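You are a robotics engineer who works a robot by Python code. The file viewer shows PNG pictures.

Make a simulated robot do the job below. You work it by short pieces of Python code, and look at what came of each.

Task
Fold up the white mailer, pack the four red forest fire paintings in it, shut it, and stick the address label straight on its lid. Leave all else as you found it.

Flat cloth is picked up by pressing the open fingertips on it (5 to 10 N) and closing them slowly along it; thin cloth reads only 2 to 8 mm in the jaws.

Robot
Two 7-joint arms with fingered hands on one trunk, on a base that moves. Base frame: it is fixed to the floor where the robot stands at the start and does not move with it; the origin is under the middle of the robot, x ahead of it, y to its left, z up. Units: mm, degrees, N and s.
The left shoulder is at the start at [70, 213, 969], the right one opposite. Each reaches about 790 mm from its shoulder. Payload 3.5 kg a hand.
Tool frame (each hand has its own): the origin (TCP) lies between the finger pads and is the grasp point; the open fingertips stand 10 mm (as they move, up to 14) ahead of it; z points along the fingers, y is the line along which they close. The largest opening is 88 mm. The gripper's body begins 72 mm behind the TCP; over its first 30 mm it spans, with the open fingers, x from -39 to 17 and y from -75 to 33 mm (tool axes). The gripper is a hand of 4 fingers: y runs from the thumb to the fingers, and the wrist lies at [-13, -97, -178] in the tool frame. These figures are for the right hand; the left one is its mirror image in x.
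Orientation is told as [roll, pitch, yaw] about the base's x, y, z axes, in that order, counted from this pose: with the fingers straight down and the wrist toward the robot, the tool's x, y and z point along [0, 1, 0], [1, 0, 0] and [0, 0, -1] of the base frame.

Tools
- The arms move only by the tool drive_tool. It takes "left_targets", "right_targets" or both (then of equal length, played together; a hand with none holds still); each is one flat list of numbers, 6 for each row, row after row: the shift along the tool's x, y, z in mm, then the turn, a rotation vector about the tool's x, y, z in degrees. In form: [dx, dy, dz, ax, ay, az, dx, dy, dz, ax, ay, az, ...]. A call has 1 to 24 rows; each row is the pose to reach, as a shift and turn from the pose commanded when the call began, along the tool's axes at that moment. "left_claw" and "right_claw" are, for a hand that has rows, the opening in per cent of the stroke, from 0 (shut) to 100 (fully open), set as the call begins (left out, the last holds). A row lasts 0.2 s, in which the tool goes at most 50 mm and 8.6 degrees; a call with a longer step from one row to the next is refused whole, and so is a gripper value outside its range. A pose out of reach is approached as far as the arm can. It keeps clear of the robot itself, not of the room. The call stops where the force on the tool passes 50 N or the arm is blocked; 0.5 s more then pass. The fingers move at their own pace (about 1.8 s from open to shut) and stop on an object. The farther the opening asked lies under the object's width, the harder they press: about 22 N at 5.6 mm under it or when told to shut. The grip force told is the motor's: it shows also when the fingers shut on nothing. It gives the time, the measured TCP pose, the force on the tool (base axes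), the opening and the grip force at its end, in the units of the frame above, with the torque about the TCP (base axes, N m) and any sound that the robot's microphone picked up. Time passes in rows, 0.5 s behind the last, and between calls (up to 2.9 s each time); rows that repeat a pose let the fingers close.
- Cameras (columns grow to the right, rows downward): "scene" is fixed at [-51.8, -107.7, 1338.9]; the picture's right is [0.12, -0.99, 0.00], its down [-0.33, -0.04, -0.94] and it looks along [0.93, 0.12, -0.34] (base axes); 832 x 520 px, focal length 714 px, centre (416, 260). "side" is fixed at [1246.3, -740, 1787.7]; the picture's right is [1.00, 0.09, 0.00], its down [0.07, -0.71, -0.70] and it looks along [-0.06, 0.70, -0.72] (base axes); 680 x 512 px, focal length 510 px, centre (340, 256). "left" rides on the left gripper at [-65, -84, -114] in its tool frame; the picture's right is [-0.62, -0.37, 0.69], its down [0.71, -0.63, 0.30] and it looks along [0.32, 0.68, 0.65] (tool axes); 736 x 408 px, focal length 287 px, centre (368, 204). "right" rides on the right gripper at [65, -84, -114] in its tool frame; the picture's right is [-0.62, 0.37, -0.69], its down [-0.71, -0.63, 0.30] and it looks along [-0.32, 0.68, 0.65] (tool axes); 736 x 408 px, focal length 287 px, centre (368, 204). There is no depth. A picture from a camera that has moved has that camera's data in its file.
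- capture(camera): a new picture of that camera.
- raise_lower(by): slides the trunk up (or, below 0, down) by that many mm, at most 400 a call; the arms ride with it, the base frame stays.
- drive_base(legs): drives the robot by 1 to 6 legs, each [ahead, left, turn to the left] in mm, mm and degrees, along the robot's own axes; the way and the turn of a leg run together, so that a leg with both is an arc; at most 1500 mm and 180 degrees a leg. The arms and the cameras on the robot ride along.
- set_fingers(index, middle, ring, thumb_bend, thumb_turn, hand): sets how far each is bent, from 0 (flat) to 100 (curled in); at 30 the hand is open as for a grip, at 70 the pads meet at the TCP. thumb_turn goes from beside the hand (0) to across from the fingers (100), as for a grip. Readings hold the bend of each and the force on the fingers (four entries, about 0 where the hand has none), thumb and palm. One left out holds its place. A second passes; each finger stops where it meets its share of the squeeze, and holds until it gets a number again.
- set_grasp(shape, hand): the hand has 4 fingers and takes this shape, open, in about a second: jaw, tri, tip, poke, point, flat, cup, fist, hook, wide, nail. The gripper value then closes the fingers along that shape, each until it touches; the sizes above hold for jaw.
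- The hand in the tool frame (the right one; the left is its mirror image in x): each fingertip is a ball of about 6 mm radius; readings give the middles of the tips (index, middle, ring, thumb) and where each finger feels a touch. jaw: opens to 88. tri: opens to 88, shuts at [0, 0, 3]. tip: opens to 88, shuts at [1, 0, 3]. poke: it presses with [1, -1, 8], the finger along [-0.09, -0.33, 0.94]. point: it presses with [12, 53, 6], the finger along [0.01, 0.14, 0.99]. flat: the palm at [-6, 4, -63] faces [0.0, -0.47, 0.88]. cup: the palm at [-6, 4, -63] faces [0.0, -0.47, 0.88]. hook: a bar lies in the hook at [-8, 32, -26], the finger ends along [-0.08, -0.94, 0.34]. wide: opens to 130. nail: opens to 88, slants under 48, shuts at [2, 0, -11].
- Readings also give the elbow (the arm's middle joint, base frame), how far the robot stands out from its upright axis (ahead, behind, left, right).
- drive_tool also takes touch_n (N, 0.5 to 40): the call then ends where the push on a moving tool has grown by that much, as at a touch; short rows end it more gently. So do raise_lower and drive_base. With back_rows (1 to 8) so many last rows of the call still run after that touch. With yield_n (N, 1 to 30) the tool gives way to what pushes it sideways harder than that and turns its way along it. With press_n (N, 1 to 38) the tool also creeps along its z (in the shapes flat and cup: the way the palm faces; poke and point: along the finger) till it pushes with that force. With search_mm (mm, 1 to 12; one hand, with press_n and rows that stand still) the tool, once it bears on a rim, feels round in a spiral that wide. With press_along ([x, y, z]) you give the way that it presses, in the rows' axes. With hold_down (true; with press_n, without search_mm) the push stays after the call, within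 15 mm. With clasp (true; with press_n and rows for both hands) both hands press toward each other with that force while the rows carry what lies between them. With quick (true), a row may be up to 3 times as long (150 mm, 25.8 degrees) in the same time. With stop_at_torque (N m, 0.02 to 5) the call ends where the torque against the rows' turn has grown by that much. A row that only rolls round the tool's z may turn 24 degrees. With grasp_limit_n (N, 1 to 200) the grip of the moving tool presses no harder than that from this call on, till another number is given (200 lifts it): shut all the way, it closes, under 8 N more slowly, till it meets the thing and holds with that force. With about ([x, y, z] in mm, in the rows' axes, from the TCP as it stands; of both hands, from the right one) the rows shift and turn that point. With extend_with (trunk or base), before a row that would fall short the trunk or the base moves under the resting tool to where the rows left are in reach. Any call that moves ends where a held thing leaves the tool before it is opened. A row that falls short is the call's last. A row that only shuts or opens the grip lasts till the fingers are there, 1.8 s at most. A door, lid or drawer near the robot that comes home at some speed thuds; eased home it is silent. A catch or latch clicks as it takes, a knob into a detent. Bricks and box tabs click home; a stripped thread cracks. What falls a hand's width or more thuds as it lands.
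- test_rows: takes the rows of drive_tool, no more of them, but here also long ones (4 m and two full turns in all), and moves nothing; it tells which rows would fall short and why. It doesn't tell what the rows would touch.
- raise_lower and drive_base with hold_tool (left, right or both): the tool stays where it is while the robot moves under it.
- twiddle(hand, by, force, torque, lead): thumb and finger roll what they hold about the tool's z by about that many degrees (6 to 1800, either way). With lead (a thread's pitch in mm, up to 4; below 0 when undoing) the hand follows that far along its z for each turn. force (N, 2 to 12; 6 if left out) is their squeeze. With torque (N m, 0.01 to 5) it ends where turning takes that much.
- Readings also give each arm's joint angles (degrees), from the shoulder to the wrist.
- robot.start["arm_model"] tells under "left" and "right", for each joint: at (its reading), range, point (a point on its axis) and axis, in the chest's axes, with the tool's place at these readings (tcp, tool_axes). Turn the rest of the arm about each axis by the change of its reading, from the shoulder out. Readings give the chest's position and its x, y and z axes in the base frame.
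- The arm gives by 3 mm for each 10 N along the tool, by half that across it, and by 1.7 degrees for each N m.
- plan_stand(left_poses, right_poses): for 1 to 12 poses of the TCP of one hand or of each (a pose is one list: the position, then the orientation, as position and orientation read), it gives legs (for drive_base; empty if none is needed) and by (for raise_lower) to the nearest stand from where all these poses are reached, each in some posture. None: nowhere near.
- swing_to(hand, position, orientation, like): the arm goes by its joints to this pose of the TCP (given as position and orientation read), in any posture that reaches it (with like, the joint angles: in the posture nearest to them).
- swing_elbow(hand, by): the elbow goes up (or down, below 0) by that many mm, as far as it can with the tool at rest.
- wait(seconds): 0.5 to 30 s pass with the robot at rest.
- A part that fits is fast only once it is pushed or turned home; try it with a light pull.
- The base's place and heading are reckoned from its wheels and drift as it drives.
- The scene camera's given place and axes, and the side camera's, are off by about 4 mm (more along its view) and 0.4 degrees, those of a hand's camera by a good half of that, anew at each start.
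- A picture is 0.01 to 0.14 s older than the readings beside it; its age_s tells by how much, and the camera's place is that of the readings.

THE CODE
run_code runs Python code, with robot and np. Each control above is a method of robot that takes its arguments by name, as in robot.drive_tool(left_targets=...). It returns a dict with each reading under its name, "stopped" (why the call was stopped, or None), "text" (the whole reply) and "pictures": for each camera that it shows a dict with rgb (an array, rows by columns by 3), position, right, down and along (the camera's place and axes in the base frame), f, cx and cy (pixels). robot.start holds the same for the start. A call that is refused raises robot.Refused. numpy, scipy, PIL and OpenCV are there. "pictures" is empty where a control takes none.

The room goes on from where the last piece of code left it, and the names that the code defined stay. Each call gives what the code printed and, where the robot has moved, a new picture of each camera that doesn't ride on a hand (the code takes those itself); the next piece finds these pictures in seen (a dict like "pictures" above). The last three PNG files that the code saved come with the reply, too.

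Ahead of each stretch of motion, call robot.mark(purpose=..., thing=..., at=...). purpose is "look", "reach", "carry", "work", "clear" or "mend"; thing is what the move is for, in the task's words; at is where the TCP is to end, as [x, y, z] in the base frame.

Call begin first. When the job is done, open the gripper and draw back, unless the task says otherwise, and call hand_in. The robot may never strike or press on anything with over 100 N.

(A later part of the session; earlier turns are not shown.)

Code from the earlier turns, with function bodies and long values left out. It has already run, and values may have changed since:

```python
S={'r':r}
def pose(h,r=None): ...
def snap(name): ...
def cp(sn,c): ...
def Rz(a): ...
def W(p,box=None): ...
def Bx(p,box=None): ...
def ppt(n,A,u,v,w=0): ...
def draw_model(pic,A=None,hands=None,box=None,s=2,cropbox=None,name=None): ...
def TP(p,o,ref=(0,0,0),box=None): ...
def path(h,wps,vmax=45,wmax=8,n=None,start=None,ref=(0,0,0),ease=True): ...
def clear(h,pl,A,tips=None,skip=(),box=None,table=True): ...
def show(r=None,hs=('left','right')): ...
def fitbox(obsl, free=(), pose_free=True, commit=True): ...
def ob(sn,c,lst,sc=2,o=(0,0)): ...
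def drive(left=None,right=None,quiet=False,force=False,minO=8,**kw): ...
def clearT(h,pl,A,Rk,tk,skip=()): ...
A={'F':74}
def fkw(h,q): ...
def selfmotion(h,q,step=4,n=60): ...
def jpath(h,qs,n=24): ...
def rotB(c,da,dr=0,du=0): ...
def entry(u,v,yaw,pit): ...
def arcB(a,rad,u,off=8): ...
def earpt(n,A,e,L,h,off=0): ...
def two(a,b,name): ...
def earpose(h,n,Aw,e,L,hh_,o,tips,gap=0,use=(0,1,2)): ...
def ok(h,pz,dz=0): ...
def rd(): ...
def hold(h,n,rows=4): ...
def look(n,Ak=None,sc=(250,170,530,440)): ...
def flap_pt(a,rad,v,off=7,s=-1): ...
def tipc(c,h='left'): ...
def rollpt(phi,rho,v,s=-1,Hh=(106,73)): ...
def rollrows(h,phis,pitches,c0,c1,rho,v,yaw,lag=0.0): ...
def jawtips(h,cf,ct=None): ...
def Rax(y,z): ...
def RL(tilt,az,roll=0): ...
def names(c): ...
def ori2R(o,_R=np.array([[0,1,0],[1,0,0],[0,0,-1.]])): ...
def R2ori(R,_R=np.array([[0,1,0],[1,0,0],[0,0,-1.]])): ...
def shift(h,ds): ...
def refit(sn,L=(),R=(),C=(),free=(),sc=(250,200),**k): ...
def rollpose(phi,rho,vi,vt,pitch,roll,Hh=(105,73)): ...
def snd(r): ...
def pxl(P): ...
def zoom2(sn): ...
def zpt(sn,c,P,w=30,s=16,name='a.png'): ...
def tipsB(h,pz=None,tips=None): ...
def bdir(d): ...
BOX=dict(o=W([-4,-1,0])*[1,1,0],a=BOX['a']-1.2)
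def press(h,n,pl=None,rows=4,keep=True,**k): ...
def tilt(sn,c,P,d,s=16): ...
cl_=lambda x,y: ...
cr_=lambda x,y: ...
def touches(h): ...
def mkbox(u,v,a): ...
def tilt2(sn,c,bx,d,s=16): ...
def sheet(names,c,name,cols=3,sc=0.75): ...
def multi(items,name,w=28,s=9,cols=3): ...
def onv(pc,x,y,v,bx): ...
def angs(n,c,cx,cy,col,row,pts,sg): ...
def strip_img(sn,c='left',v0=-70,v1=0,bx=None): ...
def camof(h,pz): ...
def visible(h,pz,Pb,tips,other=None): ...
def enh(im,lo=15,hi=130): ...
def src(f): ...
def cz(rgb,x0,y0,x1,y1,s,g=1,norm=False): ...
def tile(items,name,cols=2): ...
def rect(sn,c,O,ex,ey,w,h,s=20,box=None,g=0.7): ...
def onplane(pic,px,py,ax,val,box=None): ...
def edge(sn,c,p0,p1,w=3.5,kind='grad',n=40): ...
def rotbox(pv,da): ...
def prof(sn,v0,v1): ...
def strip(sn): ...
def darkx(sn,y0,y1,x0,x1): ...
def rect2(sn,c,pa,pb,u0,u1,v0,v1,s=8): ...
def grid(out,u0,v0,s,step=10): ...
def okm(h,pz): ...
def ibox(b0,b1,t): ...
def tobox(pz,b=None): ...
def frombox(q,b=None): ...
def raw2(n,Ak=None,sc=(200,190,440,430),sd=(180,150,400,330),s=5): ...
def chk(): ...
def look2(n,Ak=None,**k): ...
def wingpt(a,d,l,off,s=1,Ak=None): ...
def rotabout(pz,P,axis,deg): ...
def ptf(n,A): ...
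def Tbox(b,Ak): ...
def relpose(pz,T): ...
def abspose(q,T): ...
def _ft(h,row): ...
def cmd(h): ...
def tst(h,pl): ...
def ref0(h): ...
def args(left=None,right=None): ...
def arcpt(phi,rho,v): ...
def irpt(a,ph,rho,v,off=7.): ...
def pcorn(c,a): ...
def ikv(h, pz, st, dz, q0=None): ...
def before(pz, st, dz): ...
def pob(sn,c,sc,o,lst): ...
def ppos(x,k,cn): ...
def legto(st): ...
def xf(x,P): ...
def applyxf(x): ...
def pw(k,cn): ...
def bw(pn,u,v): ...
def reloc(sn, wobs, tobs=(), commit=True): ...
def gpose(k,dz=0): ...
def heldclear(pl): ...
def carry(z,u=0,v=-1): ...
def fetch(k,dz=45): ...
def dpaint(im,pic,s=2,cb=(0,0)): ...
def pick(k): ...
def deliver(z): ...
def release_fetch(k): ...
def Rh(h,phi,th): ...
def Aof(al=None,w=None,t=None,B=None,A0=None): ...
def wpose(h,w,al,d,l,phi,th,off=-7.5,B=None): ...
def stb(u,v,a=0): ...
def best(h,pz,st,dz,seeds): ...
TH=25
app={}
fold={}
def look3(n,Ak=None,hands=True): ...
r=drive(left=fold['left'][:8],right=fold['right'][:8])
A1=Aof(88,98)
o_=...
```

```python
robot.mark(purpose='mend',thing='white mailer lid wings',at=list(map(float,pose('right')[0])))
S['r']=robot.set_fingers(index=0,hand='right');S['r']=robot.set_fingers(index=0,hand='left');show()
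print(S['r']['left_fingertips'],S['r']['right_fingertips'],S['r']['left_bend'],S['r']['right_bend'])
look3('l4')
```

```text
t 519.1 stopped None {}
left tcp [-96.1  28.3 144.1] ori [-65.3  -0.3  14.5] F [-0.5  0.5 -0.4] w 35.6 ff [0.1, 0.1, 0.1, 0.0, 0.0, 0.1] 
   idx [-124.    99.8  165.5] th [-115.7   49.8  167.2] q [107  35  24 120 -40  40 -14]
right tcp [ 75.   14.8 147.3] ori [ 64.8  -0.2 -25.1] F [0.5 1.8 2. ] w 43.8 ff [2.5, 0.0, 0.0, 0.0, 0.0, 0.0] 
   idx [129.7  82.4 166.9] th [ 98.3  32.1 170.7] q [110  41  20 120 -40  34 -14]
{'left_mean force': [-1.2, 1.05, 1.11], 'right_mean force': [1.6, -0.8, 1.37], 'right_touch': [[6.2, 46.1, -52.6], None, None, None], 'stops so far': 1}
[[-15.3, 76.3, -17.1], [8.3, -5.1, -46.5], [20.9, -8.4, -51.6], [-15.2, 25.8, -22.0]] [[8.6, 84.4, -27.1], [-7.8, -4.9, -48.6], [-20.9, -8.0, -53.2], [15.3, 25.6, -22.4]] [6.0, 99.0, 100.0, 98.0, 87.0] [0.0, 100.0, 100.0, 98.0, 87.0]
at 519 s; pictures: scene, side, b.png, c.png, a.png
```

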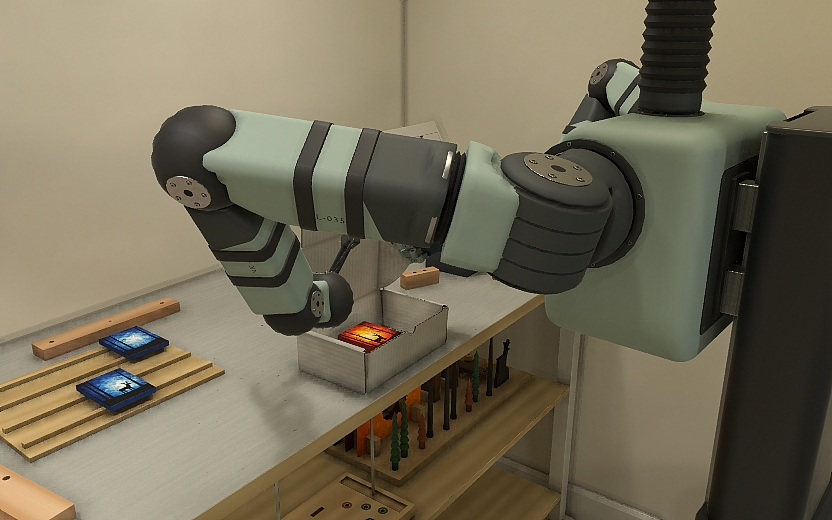

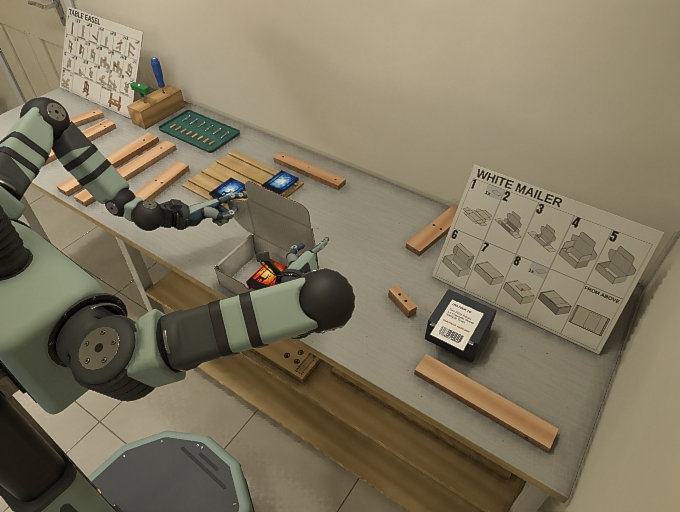

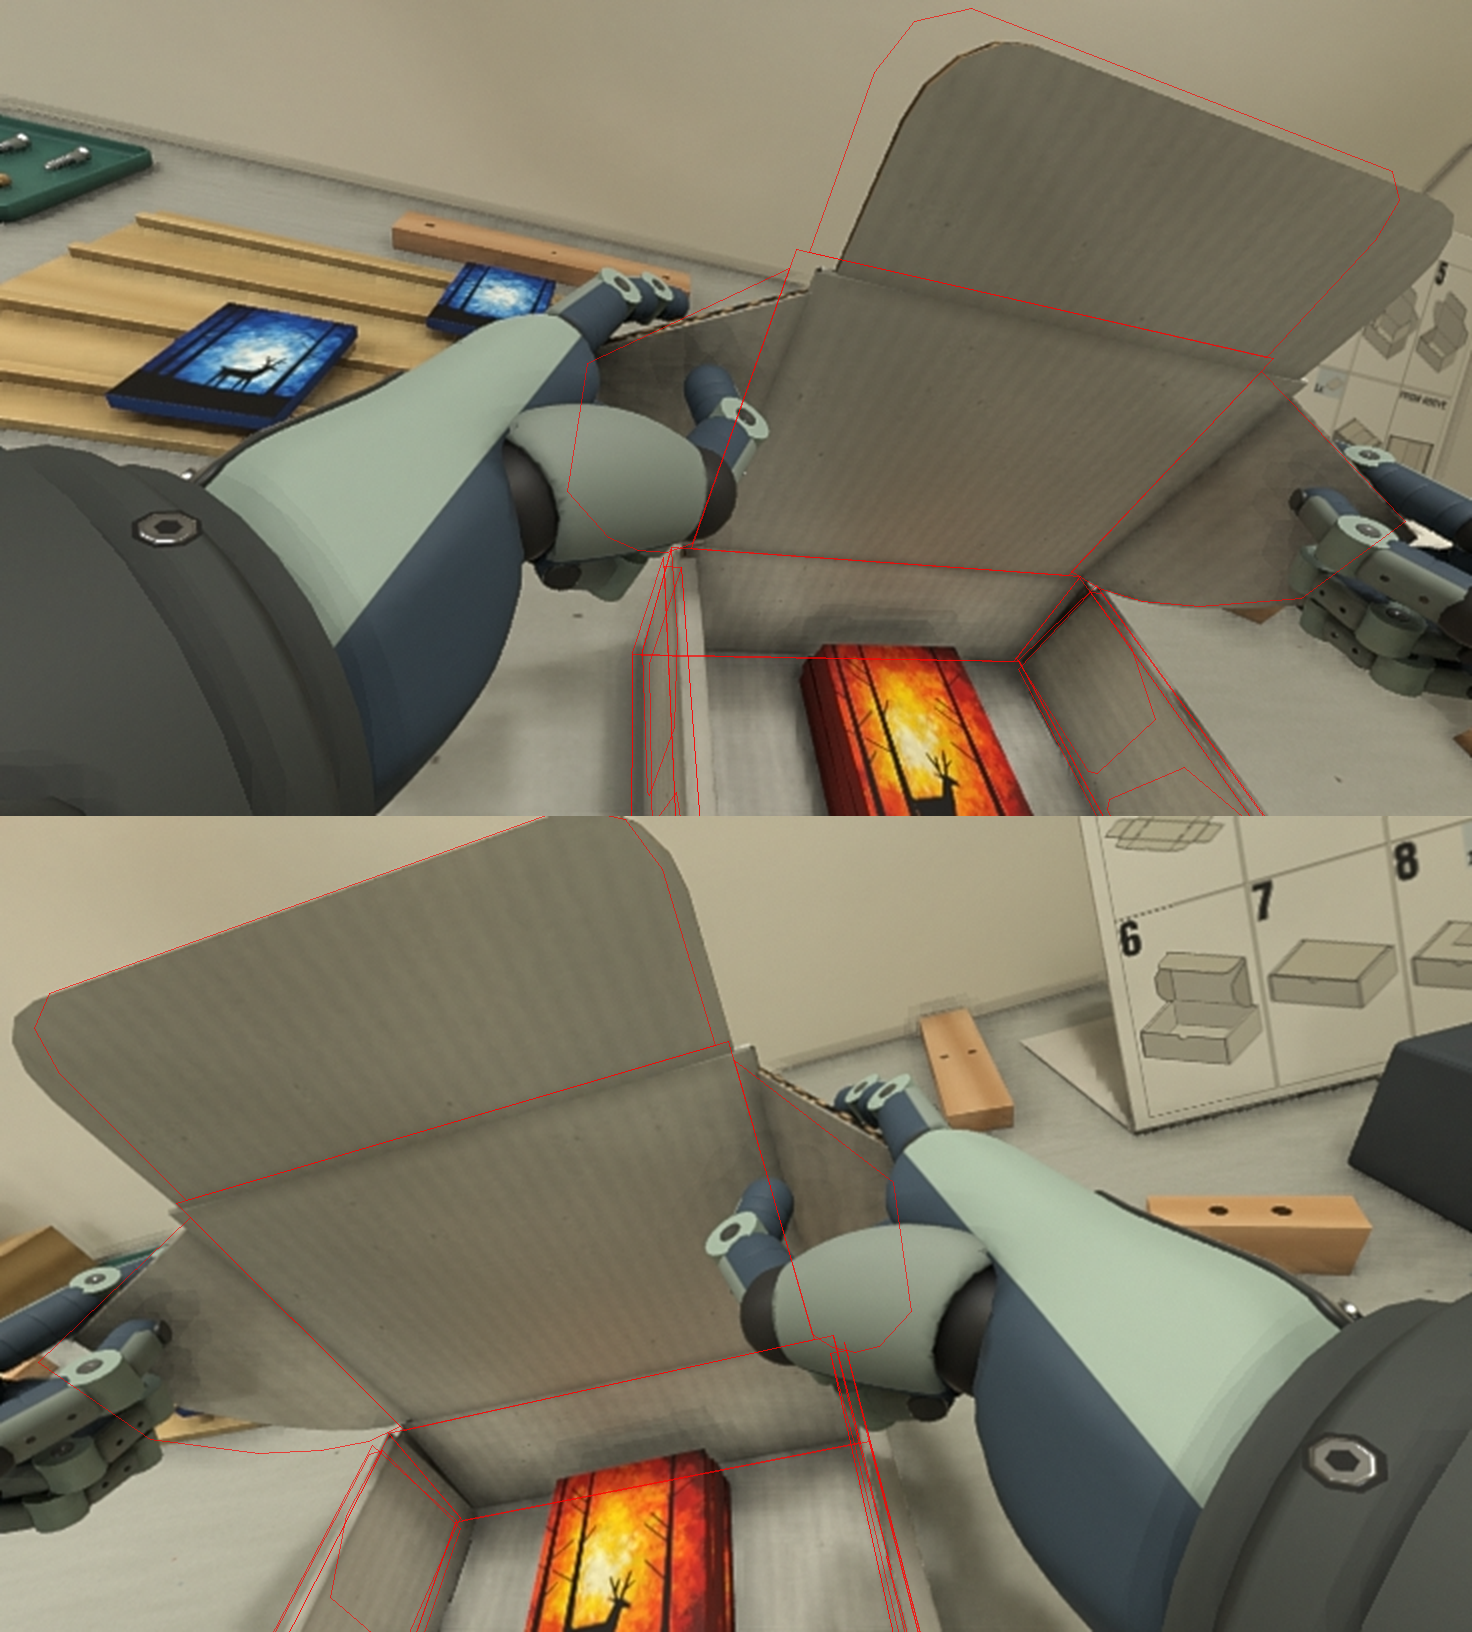

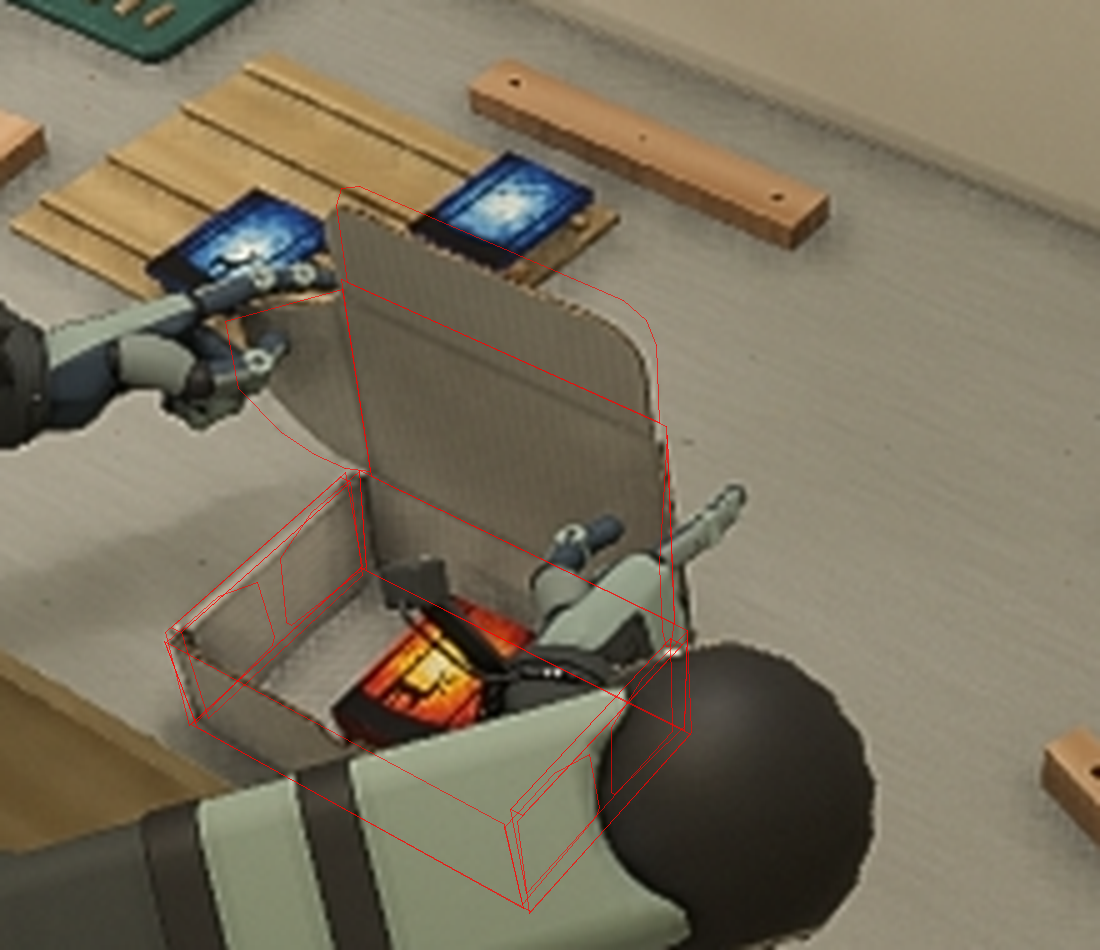

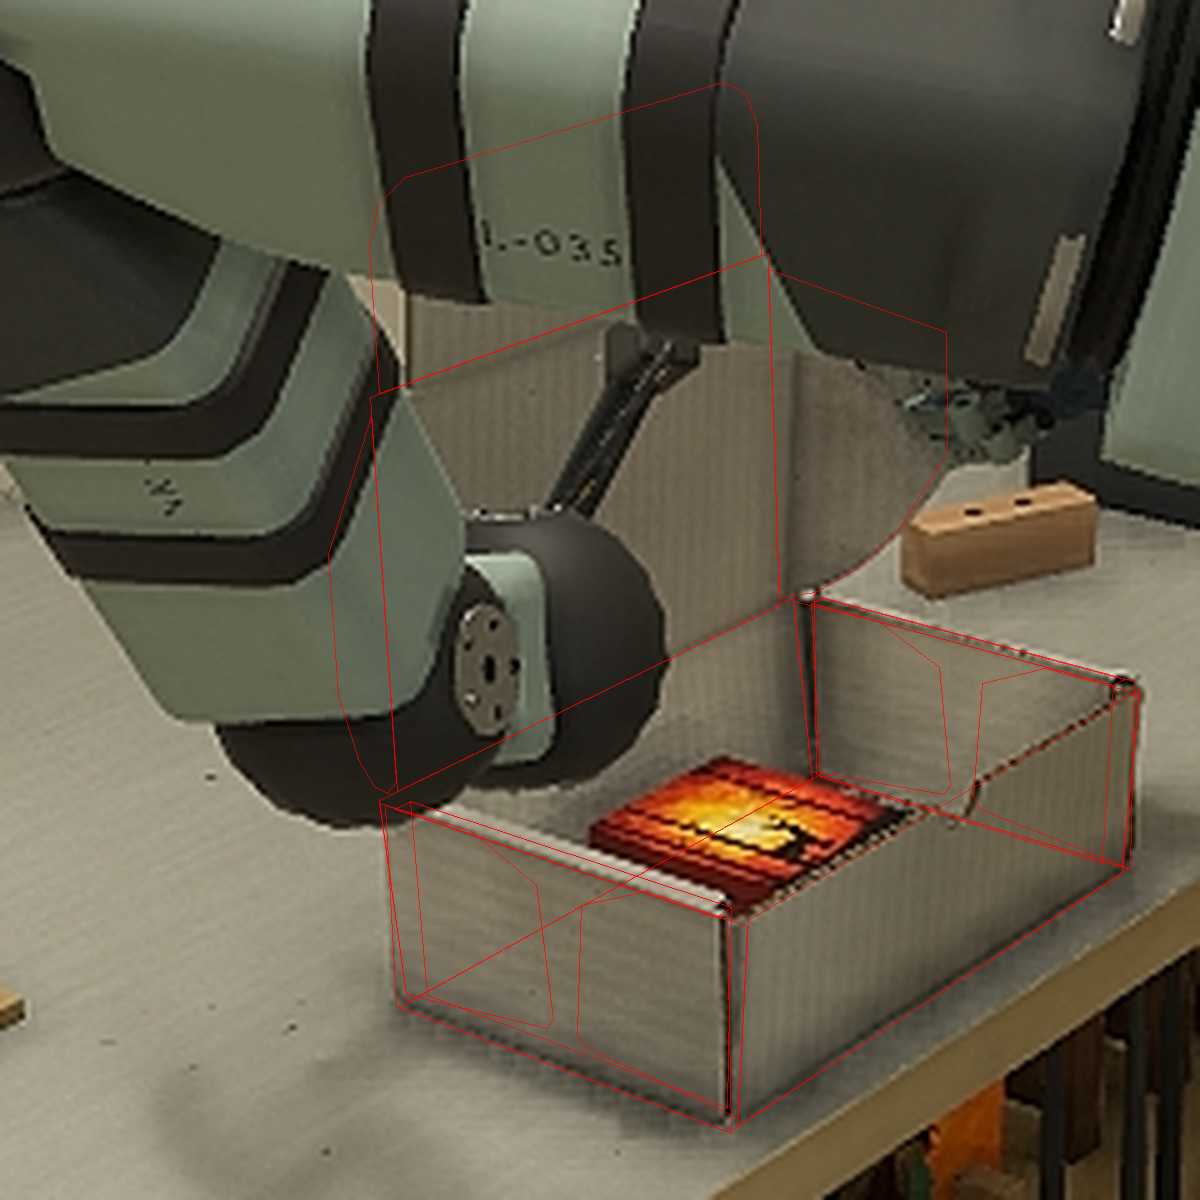

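```python
o_=ob('l4','left',[('lid',-97,266,818,270),('lid',97,266,1308,381),('base',-101,66,707,651),('base',101,66,1020,660)])
o_+=ob('l4','right',[('lid',97,266,755,230),('lid',-97,266,169,396),('base',-101,66,470,691)])
o_+=ob('l4','scene',[('base',-110,-68,728,1122),('base',-110,68,398,1000),('base',110,-68,1132,862),('wr',158,194,950,452)],5,(220,170))
o_+=ob('l4','side',[('wl',-158,238,240,315)],5,(180,140))
fitbox(o_,free=('B','lid','wl','wr'))
for h,s,n in(('left',-1,'wl'),('right',1,'wr')):
    p,R=pose(h);print(h,[((W(ppt(n,A,s*158,l,0))-p)@R).round(1) for l in(194,215,238)],[ppt(n,A,s*158,l,0).round() for l in(194,238)])
p,R=pose('right');print(Bx(p+R@np.array([6.2,46.1,-52.6])))
pic=cp('l4','right');draw_model(pic,A,s=3,cropbox=(0,100,500,408),name='b.png');draw_model(cp('l4','left'),A,s=3,cropbox=(236,100,736,408),name='a.png');draw_model(cp('l4','side'),A,s=7,cropbox=(180,160,350,310),name='c.png')
```

```text
box in BOX0 [-79.4 -22.1   0. ] -3.23 {'B': np.float64(82.0), 'lid': np.float64(13.0), 'wl': np.float64(16.1), 'wr': np.float64(43.8)} res [  1.8  -0.4   0.   -0.9 -22.1  -1.   -1.5   0.   -2.1   2.3   2.3   1.8   5.4   2.3   0.3  -0.1   0.2  -1.    0.8  -0.3   2.2  -0.4  -0.2  -0.1]
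left [array([ 35.4,  43. , -32.5]), array([ 16.6,  41.4, -41.6]), array([ -4. ,  39.6, -51.7])] [array([-156.,   55.,  126.]), array([-156.,   51.,  169.])]
right [array([-46.4,  44.6, -42.4]), array([-27.8,  43. , -52. ]), array([ -7.4,  41.3, -62.5])] [array([141.,  30., 123.]), array([141.,  26., 167.])]
[129.6  36.3 175.4]
at 519 s; pictures: b.png, a.png, c.png
```

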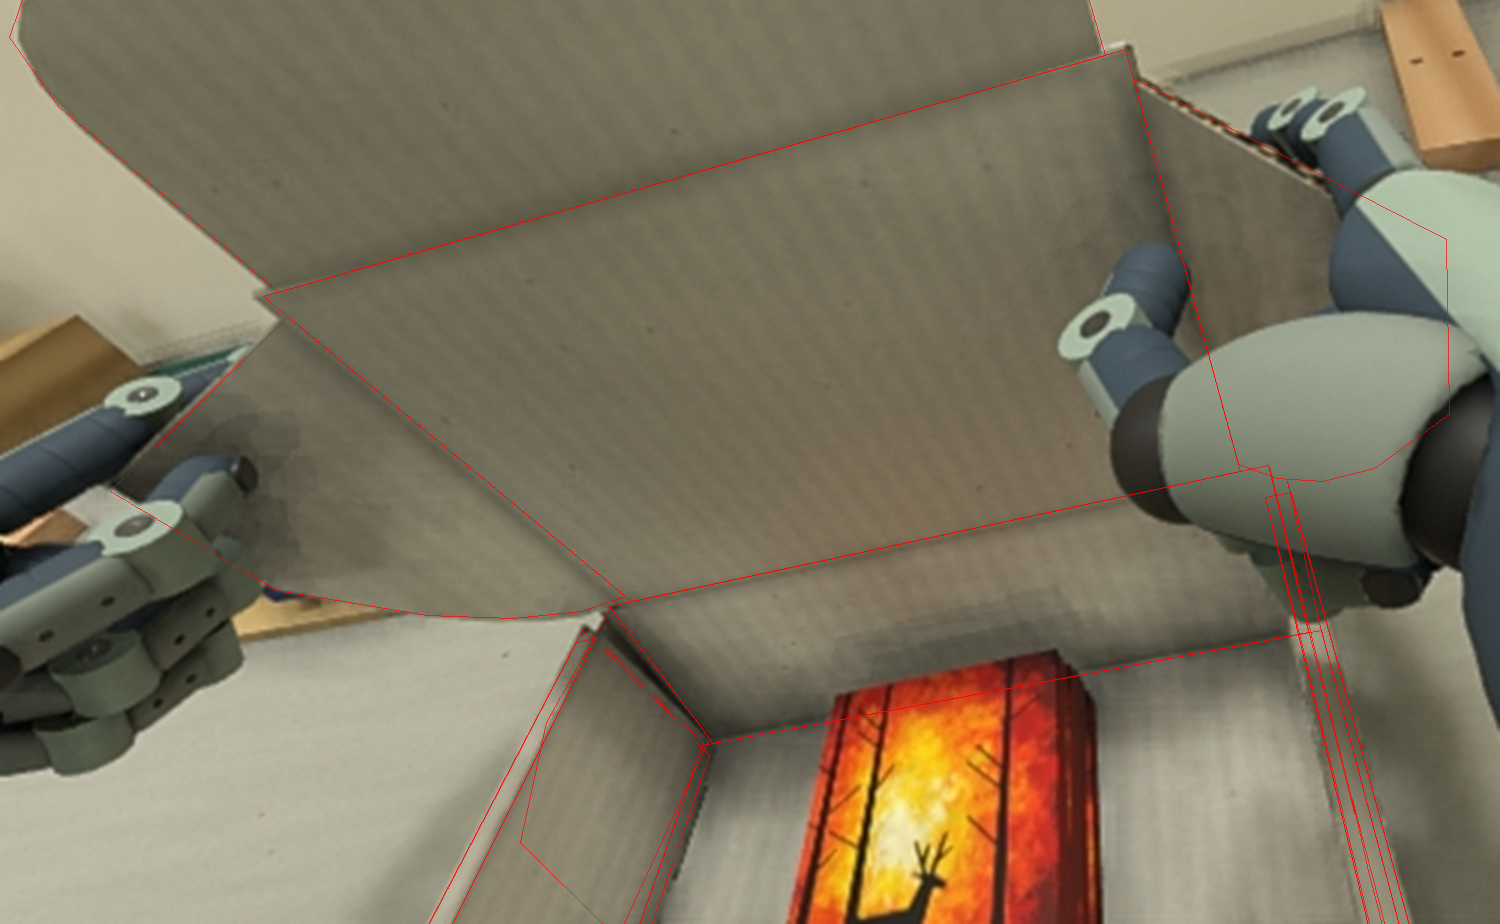

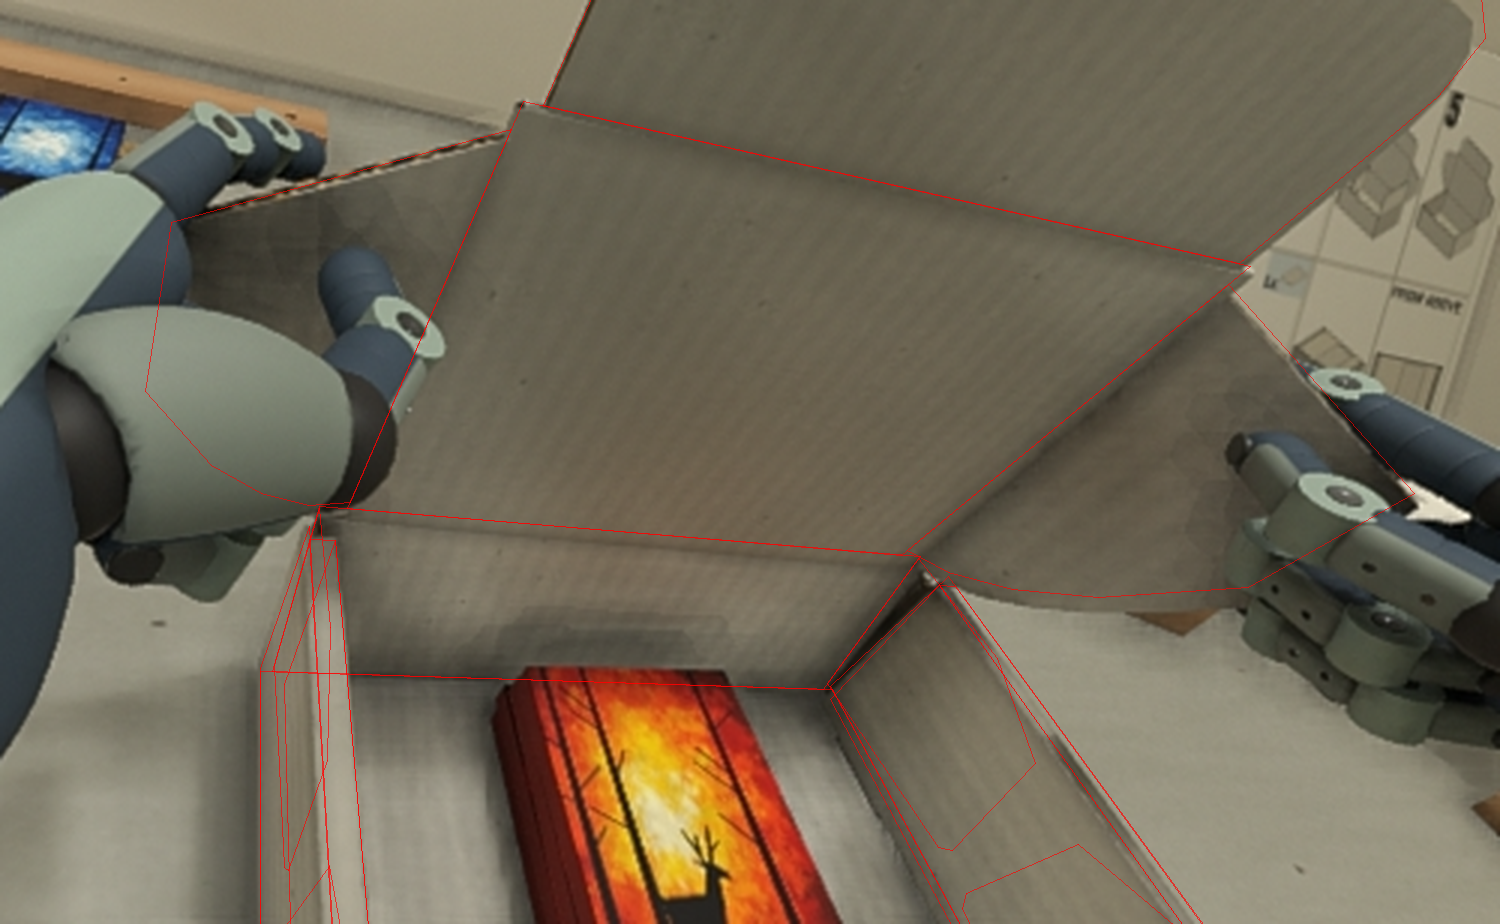

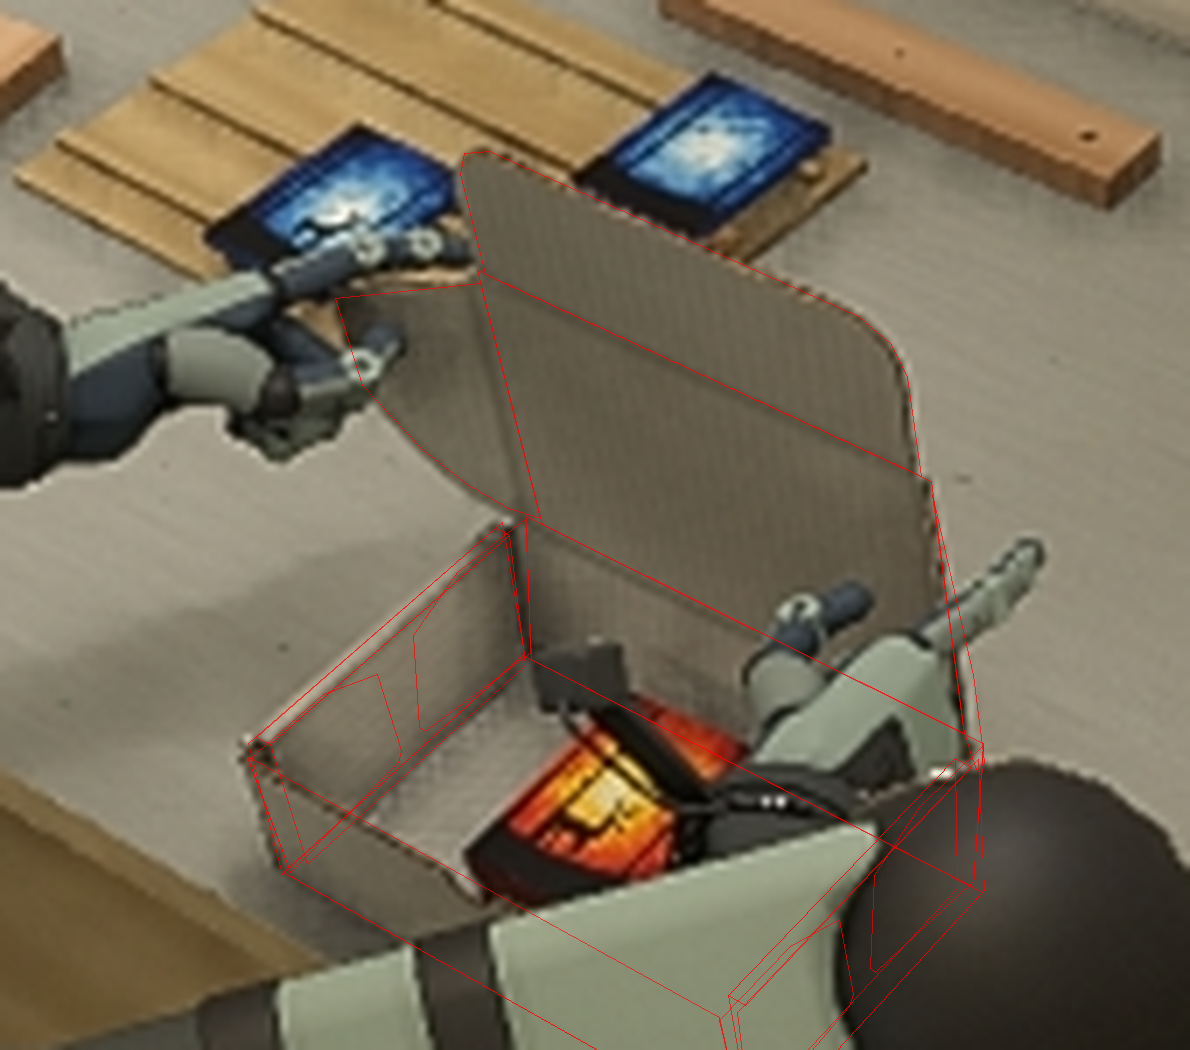

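```python
tF={'right':[[8.6,84.4,-27.1],[-7.6,-6.3,-47.8],[-20.9,-8,-53.2],[15.3,25.6,-22.4]]};tF['left']=(np.array(tF['right'])*[-1,1,1]).tolist()
PF={h:np.array(tF[h][0]) for h in tF};PHI=8
def fdir(h): 
    d=PF[h]-np.array([3 if h=='right' else -3,27,-60.]);return d/np.linalg.norm(d)
def pin(h,s0=23,gap=8):
    R=Rh(h,PHI,TH);d=R@fdir(h);n=np.cross(d,[0,0,1])*(1 if h=='left' else -1);n/=np.linalg.norm(n);return PF[h]-s0*fdir(h)+gap*(R.T@n)
print([(Rz(-BOX['a'])@Rh(h,PHI,TH)@fdir(h)).round(2) for h in PF],pin('left'),pin('right'))
LP=85
re={}
for h,s,n in(('left',-1,'wl'),('right',1,'wr')):
    p,R=pose(h);g=TP(ppt(n,A,s*158,136+LP,0),Rh(h,PHI,TH),ref=pin(h,23,14))
    w1=(p+R@np.array([0,0,-14])+[0,0,6],R);w2=(p+R@np.array([0,-6,-30])+[0,0,9],R)
    re[h]=path(h,[w1,w2,g],vmax=14,n=8)
    print(h,Bx(p).round(),[(Bx(q).round().tolist(),c) for (q,_),c in zip(re[h],clear(h,re[h],A,tips=tF[h]))])
print(robot.test_rows(**args(re['left'],re['right']))['text'][:100])
```

```text
[array([-0.4,  0.9, -0.1]), array([ 0.4,  0.9, -0.1])] [ -9.6  60.6 -32.2] [  9.6  60.6 -32.2]
left [-102.   25.  144.] [([-106.0, 24.0, 148.0], (-2, 'idx', 'wl')), ([-113.0, 22.0, 155.0], (6, 'idx', 'wl')), ([-121.0, 16.0, 162.0], (13, 'thT', 'wl')), ([-127.0, 11.0, 166.0], (19, 'thT', 'wl')), ([-129.0, 8.0, 162.0], (19, 'idx', 'wl')), ([-129.0, 4.0, 154.0], (13, 'idx', 'wl')), ([-129.0, 0.0, 140.0], (9, 'idx', 'wl')), ([-128.0, -2.0, 130.0], (6, 'idx', 'wl'))]
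right [ 70.  13. 147.] [([74.0, 12.0, 152.0], (-4, 'idx', 'wr')), ([82.0, 7.0, 160.0], (6, 'idx', 'wr')), ([89.0, -1.0, 168.0], (15, 'idx', 'wr')), ([96.0, -8.0, 168.0], (18, 'idx', 'wr')), ([101.0, -14.0, 164.0], (15, 'idx', 'wr')), ([107.0, -20.0, 154.0], (9, 'idx', 'wr')), ([111.0, -25.0, 139.0], (6, 'idx', 'wr')), ([113.0, -27.0, 128.0], (6, 'idx', 'wr'))]
every row is in reach
left fingertips at the last pose, as now bent (base frame): [[916.0, 217.0, 95
at 519 s; pictures: scene, side
```

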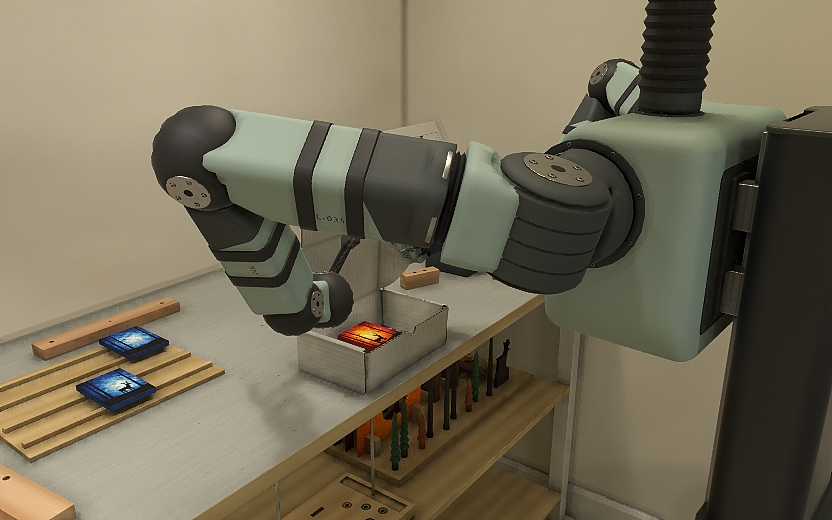

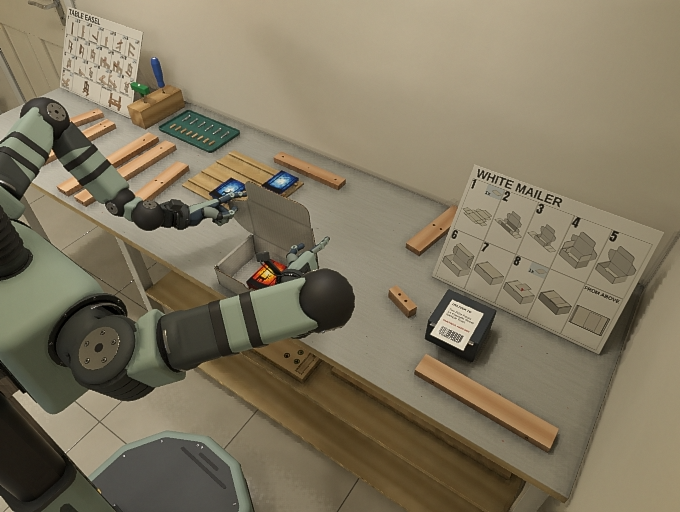

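```python
for h,s,n in(('left',-1,'wl'),('right',1,'wr')):
    p,R=pose(h);g=TP(ppt(n,A,s*158,136+LP,0)+[0,6,0],Rh(h,PHI,TH),ref=pin(h,23,21 if s>0 else 17))
    w1=(p+R@np.array([0,0,-16])+[0,0,0],R);w2=(p+R@np.array([0,-4,-34])+[0,0,-6],R)
    re[h]=path(h,[w1,w2,g],vmax=14,n=6)
    print(h,[c for c in clear(h,re[h],A,tips=tF[h])])
r=drive(left=re['left'],right=re['right']);print(r['left_fingertips'],r['right_fingertips'])
look3('l5')
```

```text
left [(-2, 'idx', 'wl'), (7, 'idx', 'wl'), (11, 'thT', 'wl'), (12, 'thT', 'wl'), (14, 'idx', 'wl'), (11, 'idx', 'wl')]
right [(-4, 'idx', 'wr'), (5, 'idx', 'wr'), (10, 'idx', 'wr'), (11, 'idx', 'wr'), (14, 'idx', 'wr'), (15, 'idx', 'wr')]
t 521.7 stopped None {}
left tcp [-129.7    4.2  128.3] ori [-65.1   0.    8.2] F [ 0.6 -0.1  0.9] w 39.9 ff [0.0, 0.1, 0.0, 0.0, 0.0, 0.1] 
   idx [-155.7   81.1  146. ] th [-148.1   28.5  151.2] q [107  41  18 119 -45  27 -20]
right tcp [117.2 -19.5 128. ] ori [64.7  0.1 -8.2] F [ 0.4  0.  -0.4] w 41.8 ff [0.7, 0.0, 0.0, 0.0, 0.1, 0.0] 
   idx [144.7  61.  150.2] th [134.4   3.9 151.3] q [112  49  10 111 -43   3 -19]
{'right_touch': [[13.8, 73.2, -29.4], None, None, None], "left joints allow a turn about the tool's z of": [170.0, -250.0], "right joints allow a turn about the tool's z of": [260.0, -80.0], 'stops so far': 1}
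[[-9.9, 79.9, -20.8], [8.3, -5.1, -46.5], [20.9, -8.4, -51.6], [-14.6, 26.7, -23.0]] [[13.5, 83.6, -23.8], [-7.8, -4.9, -48.6], [-20.9, -8.0, -53.2], [15.3, 25.6, -22.4]]
at 522 s; pictures: scene, side, b.png, c.png, a.png
```

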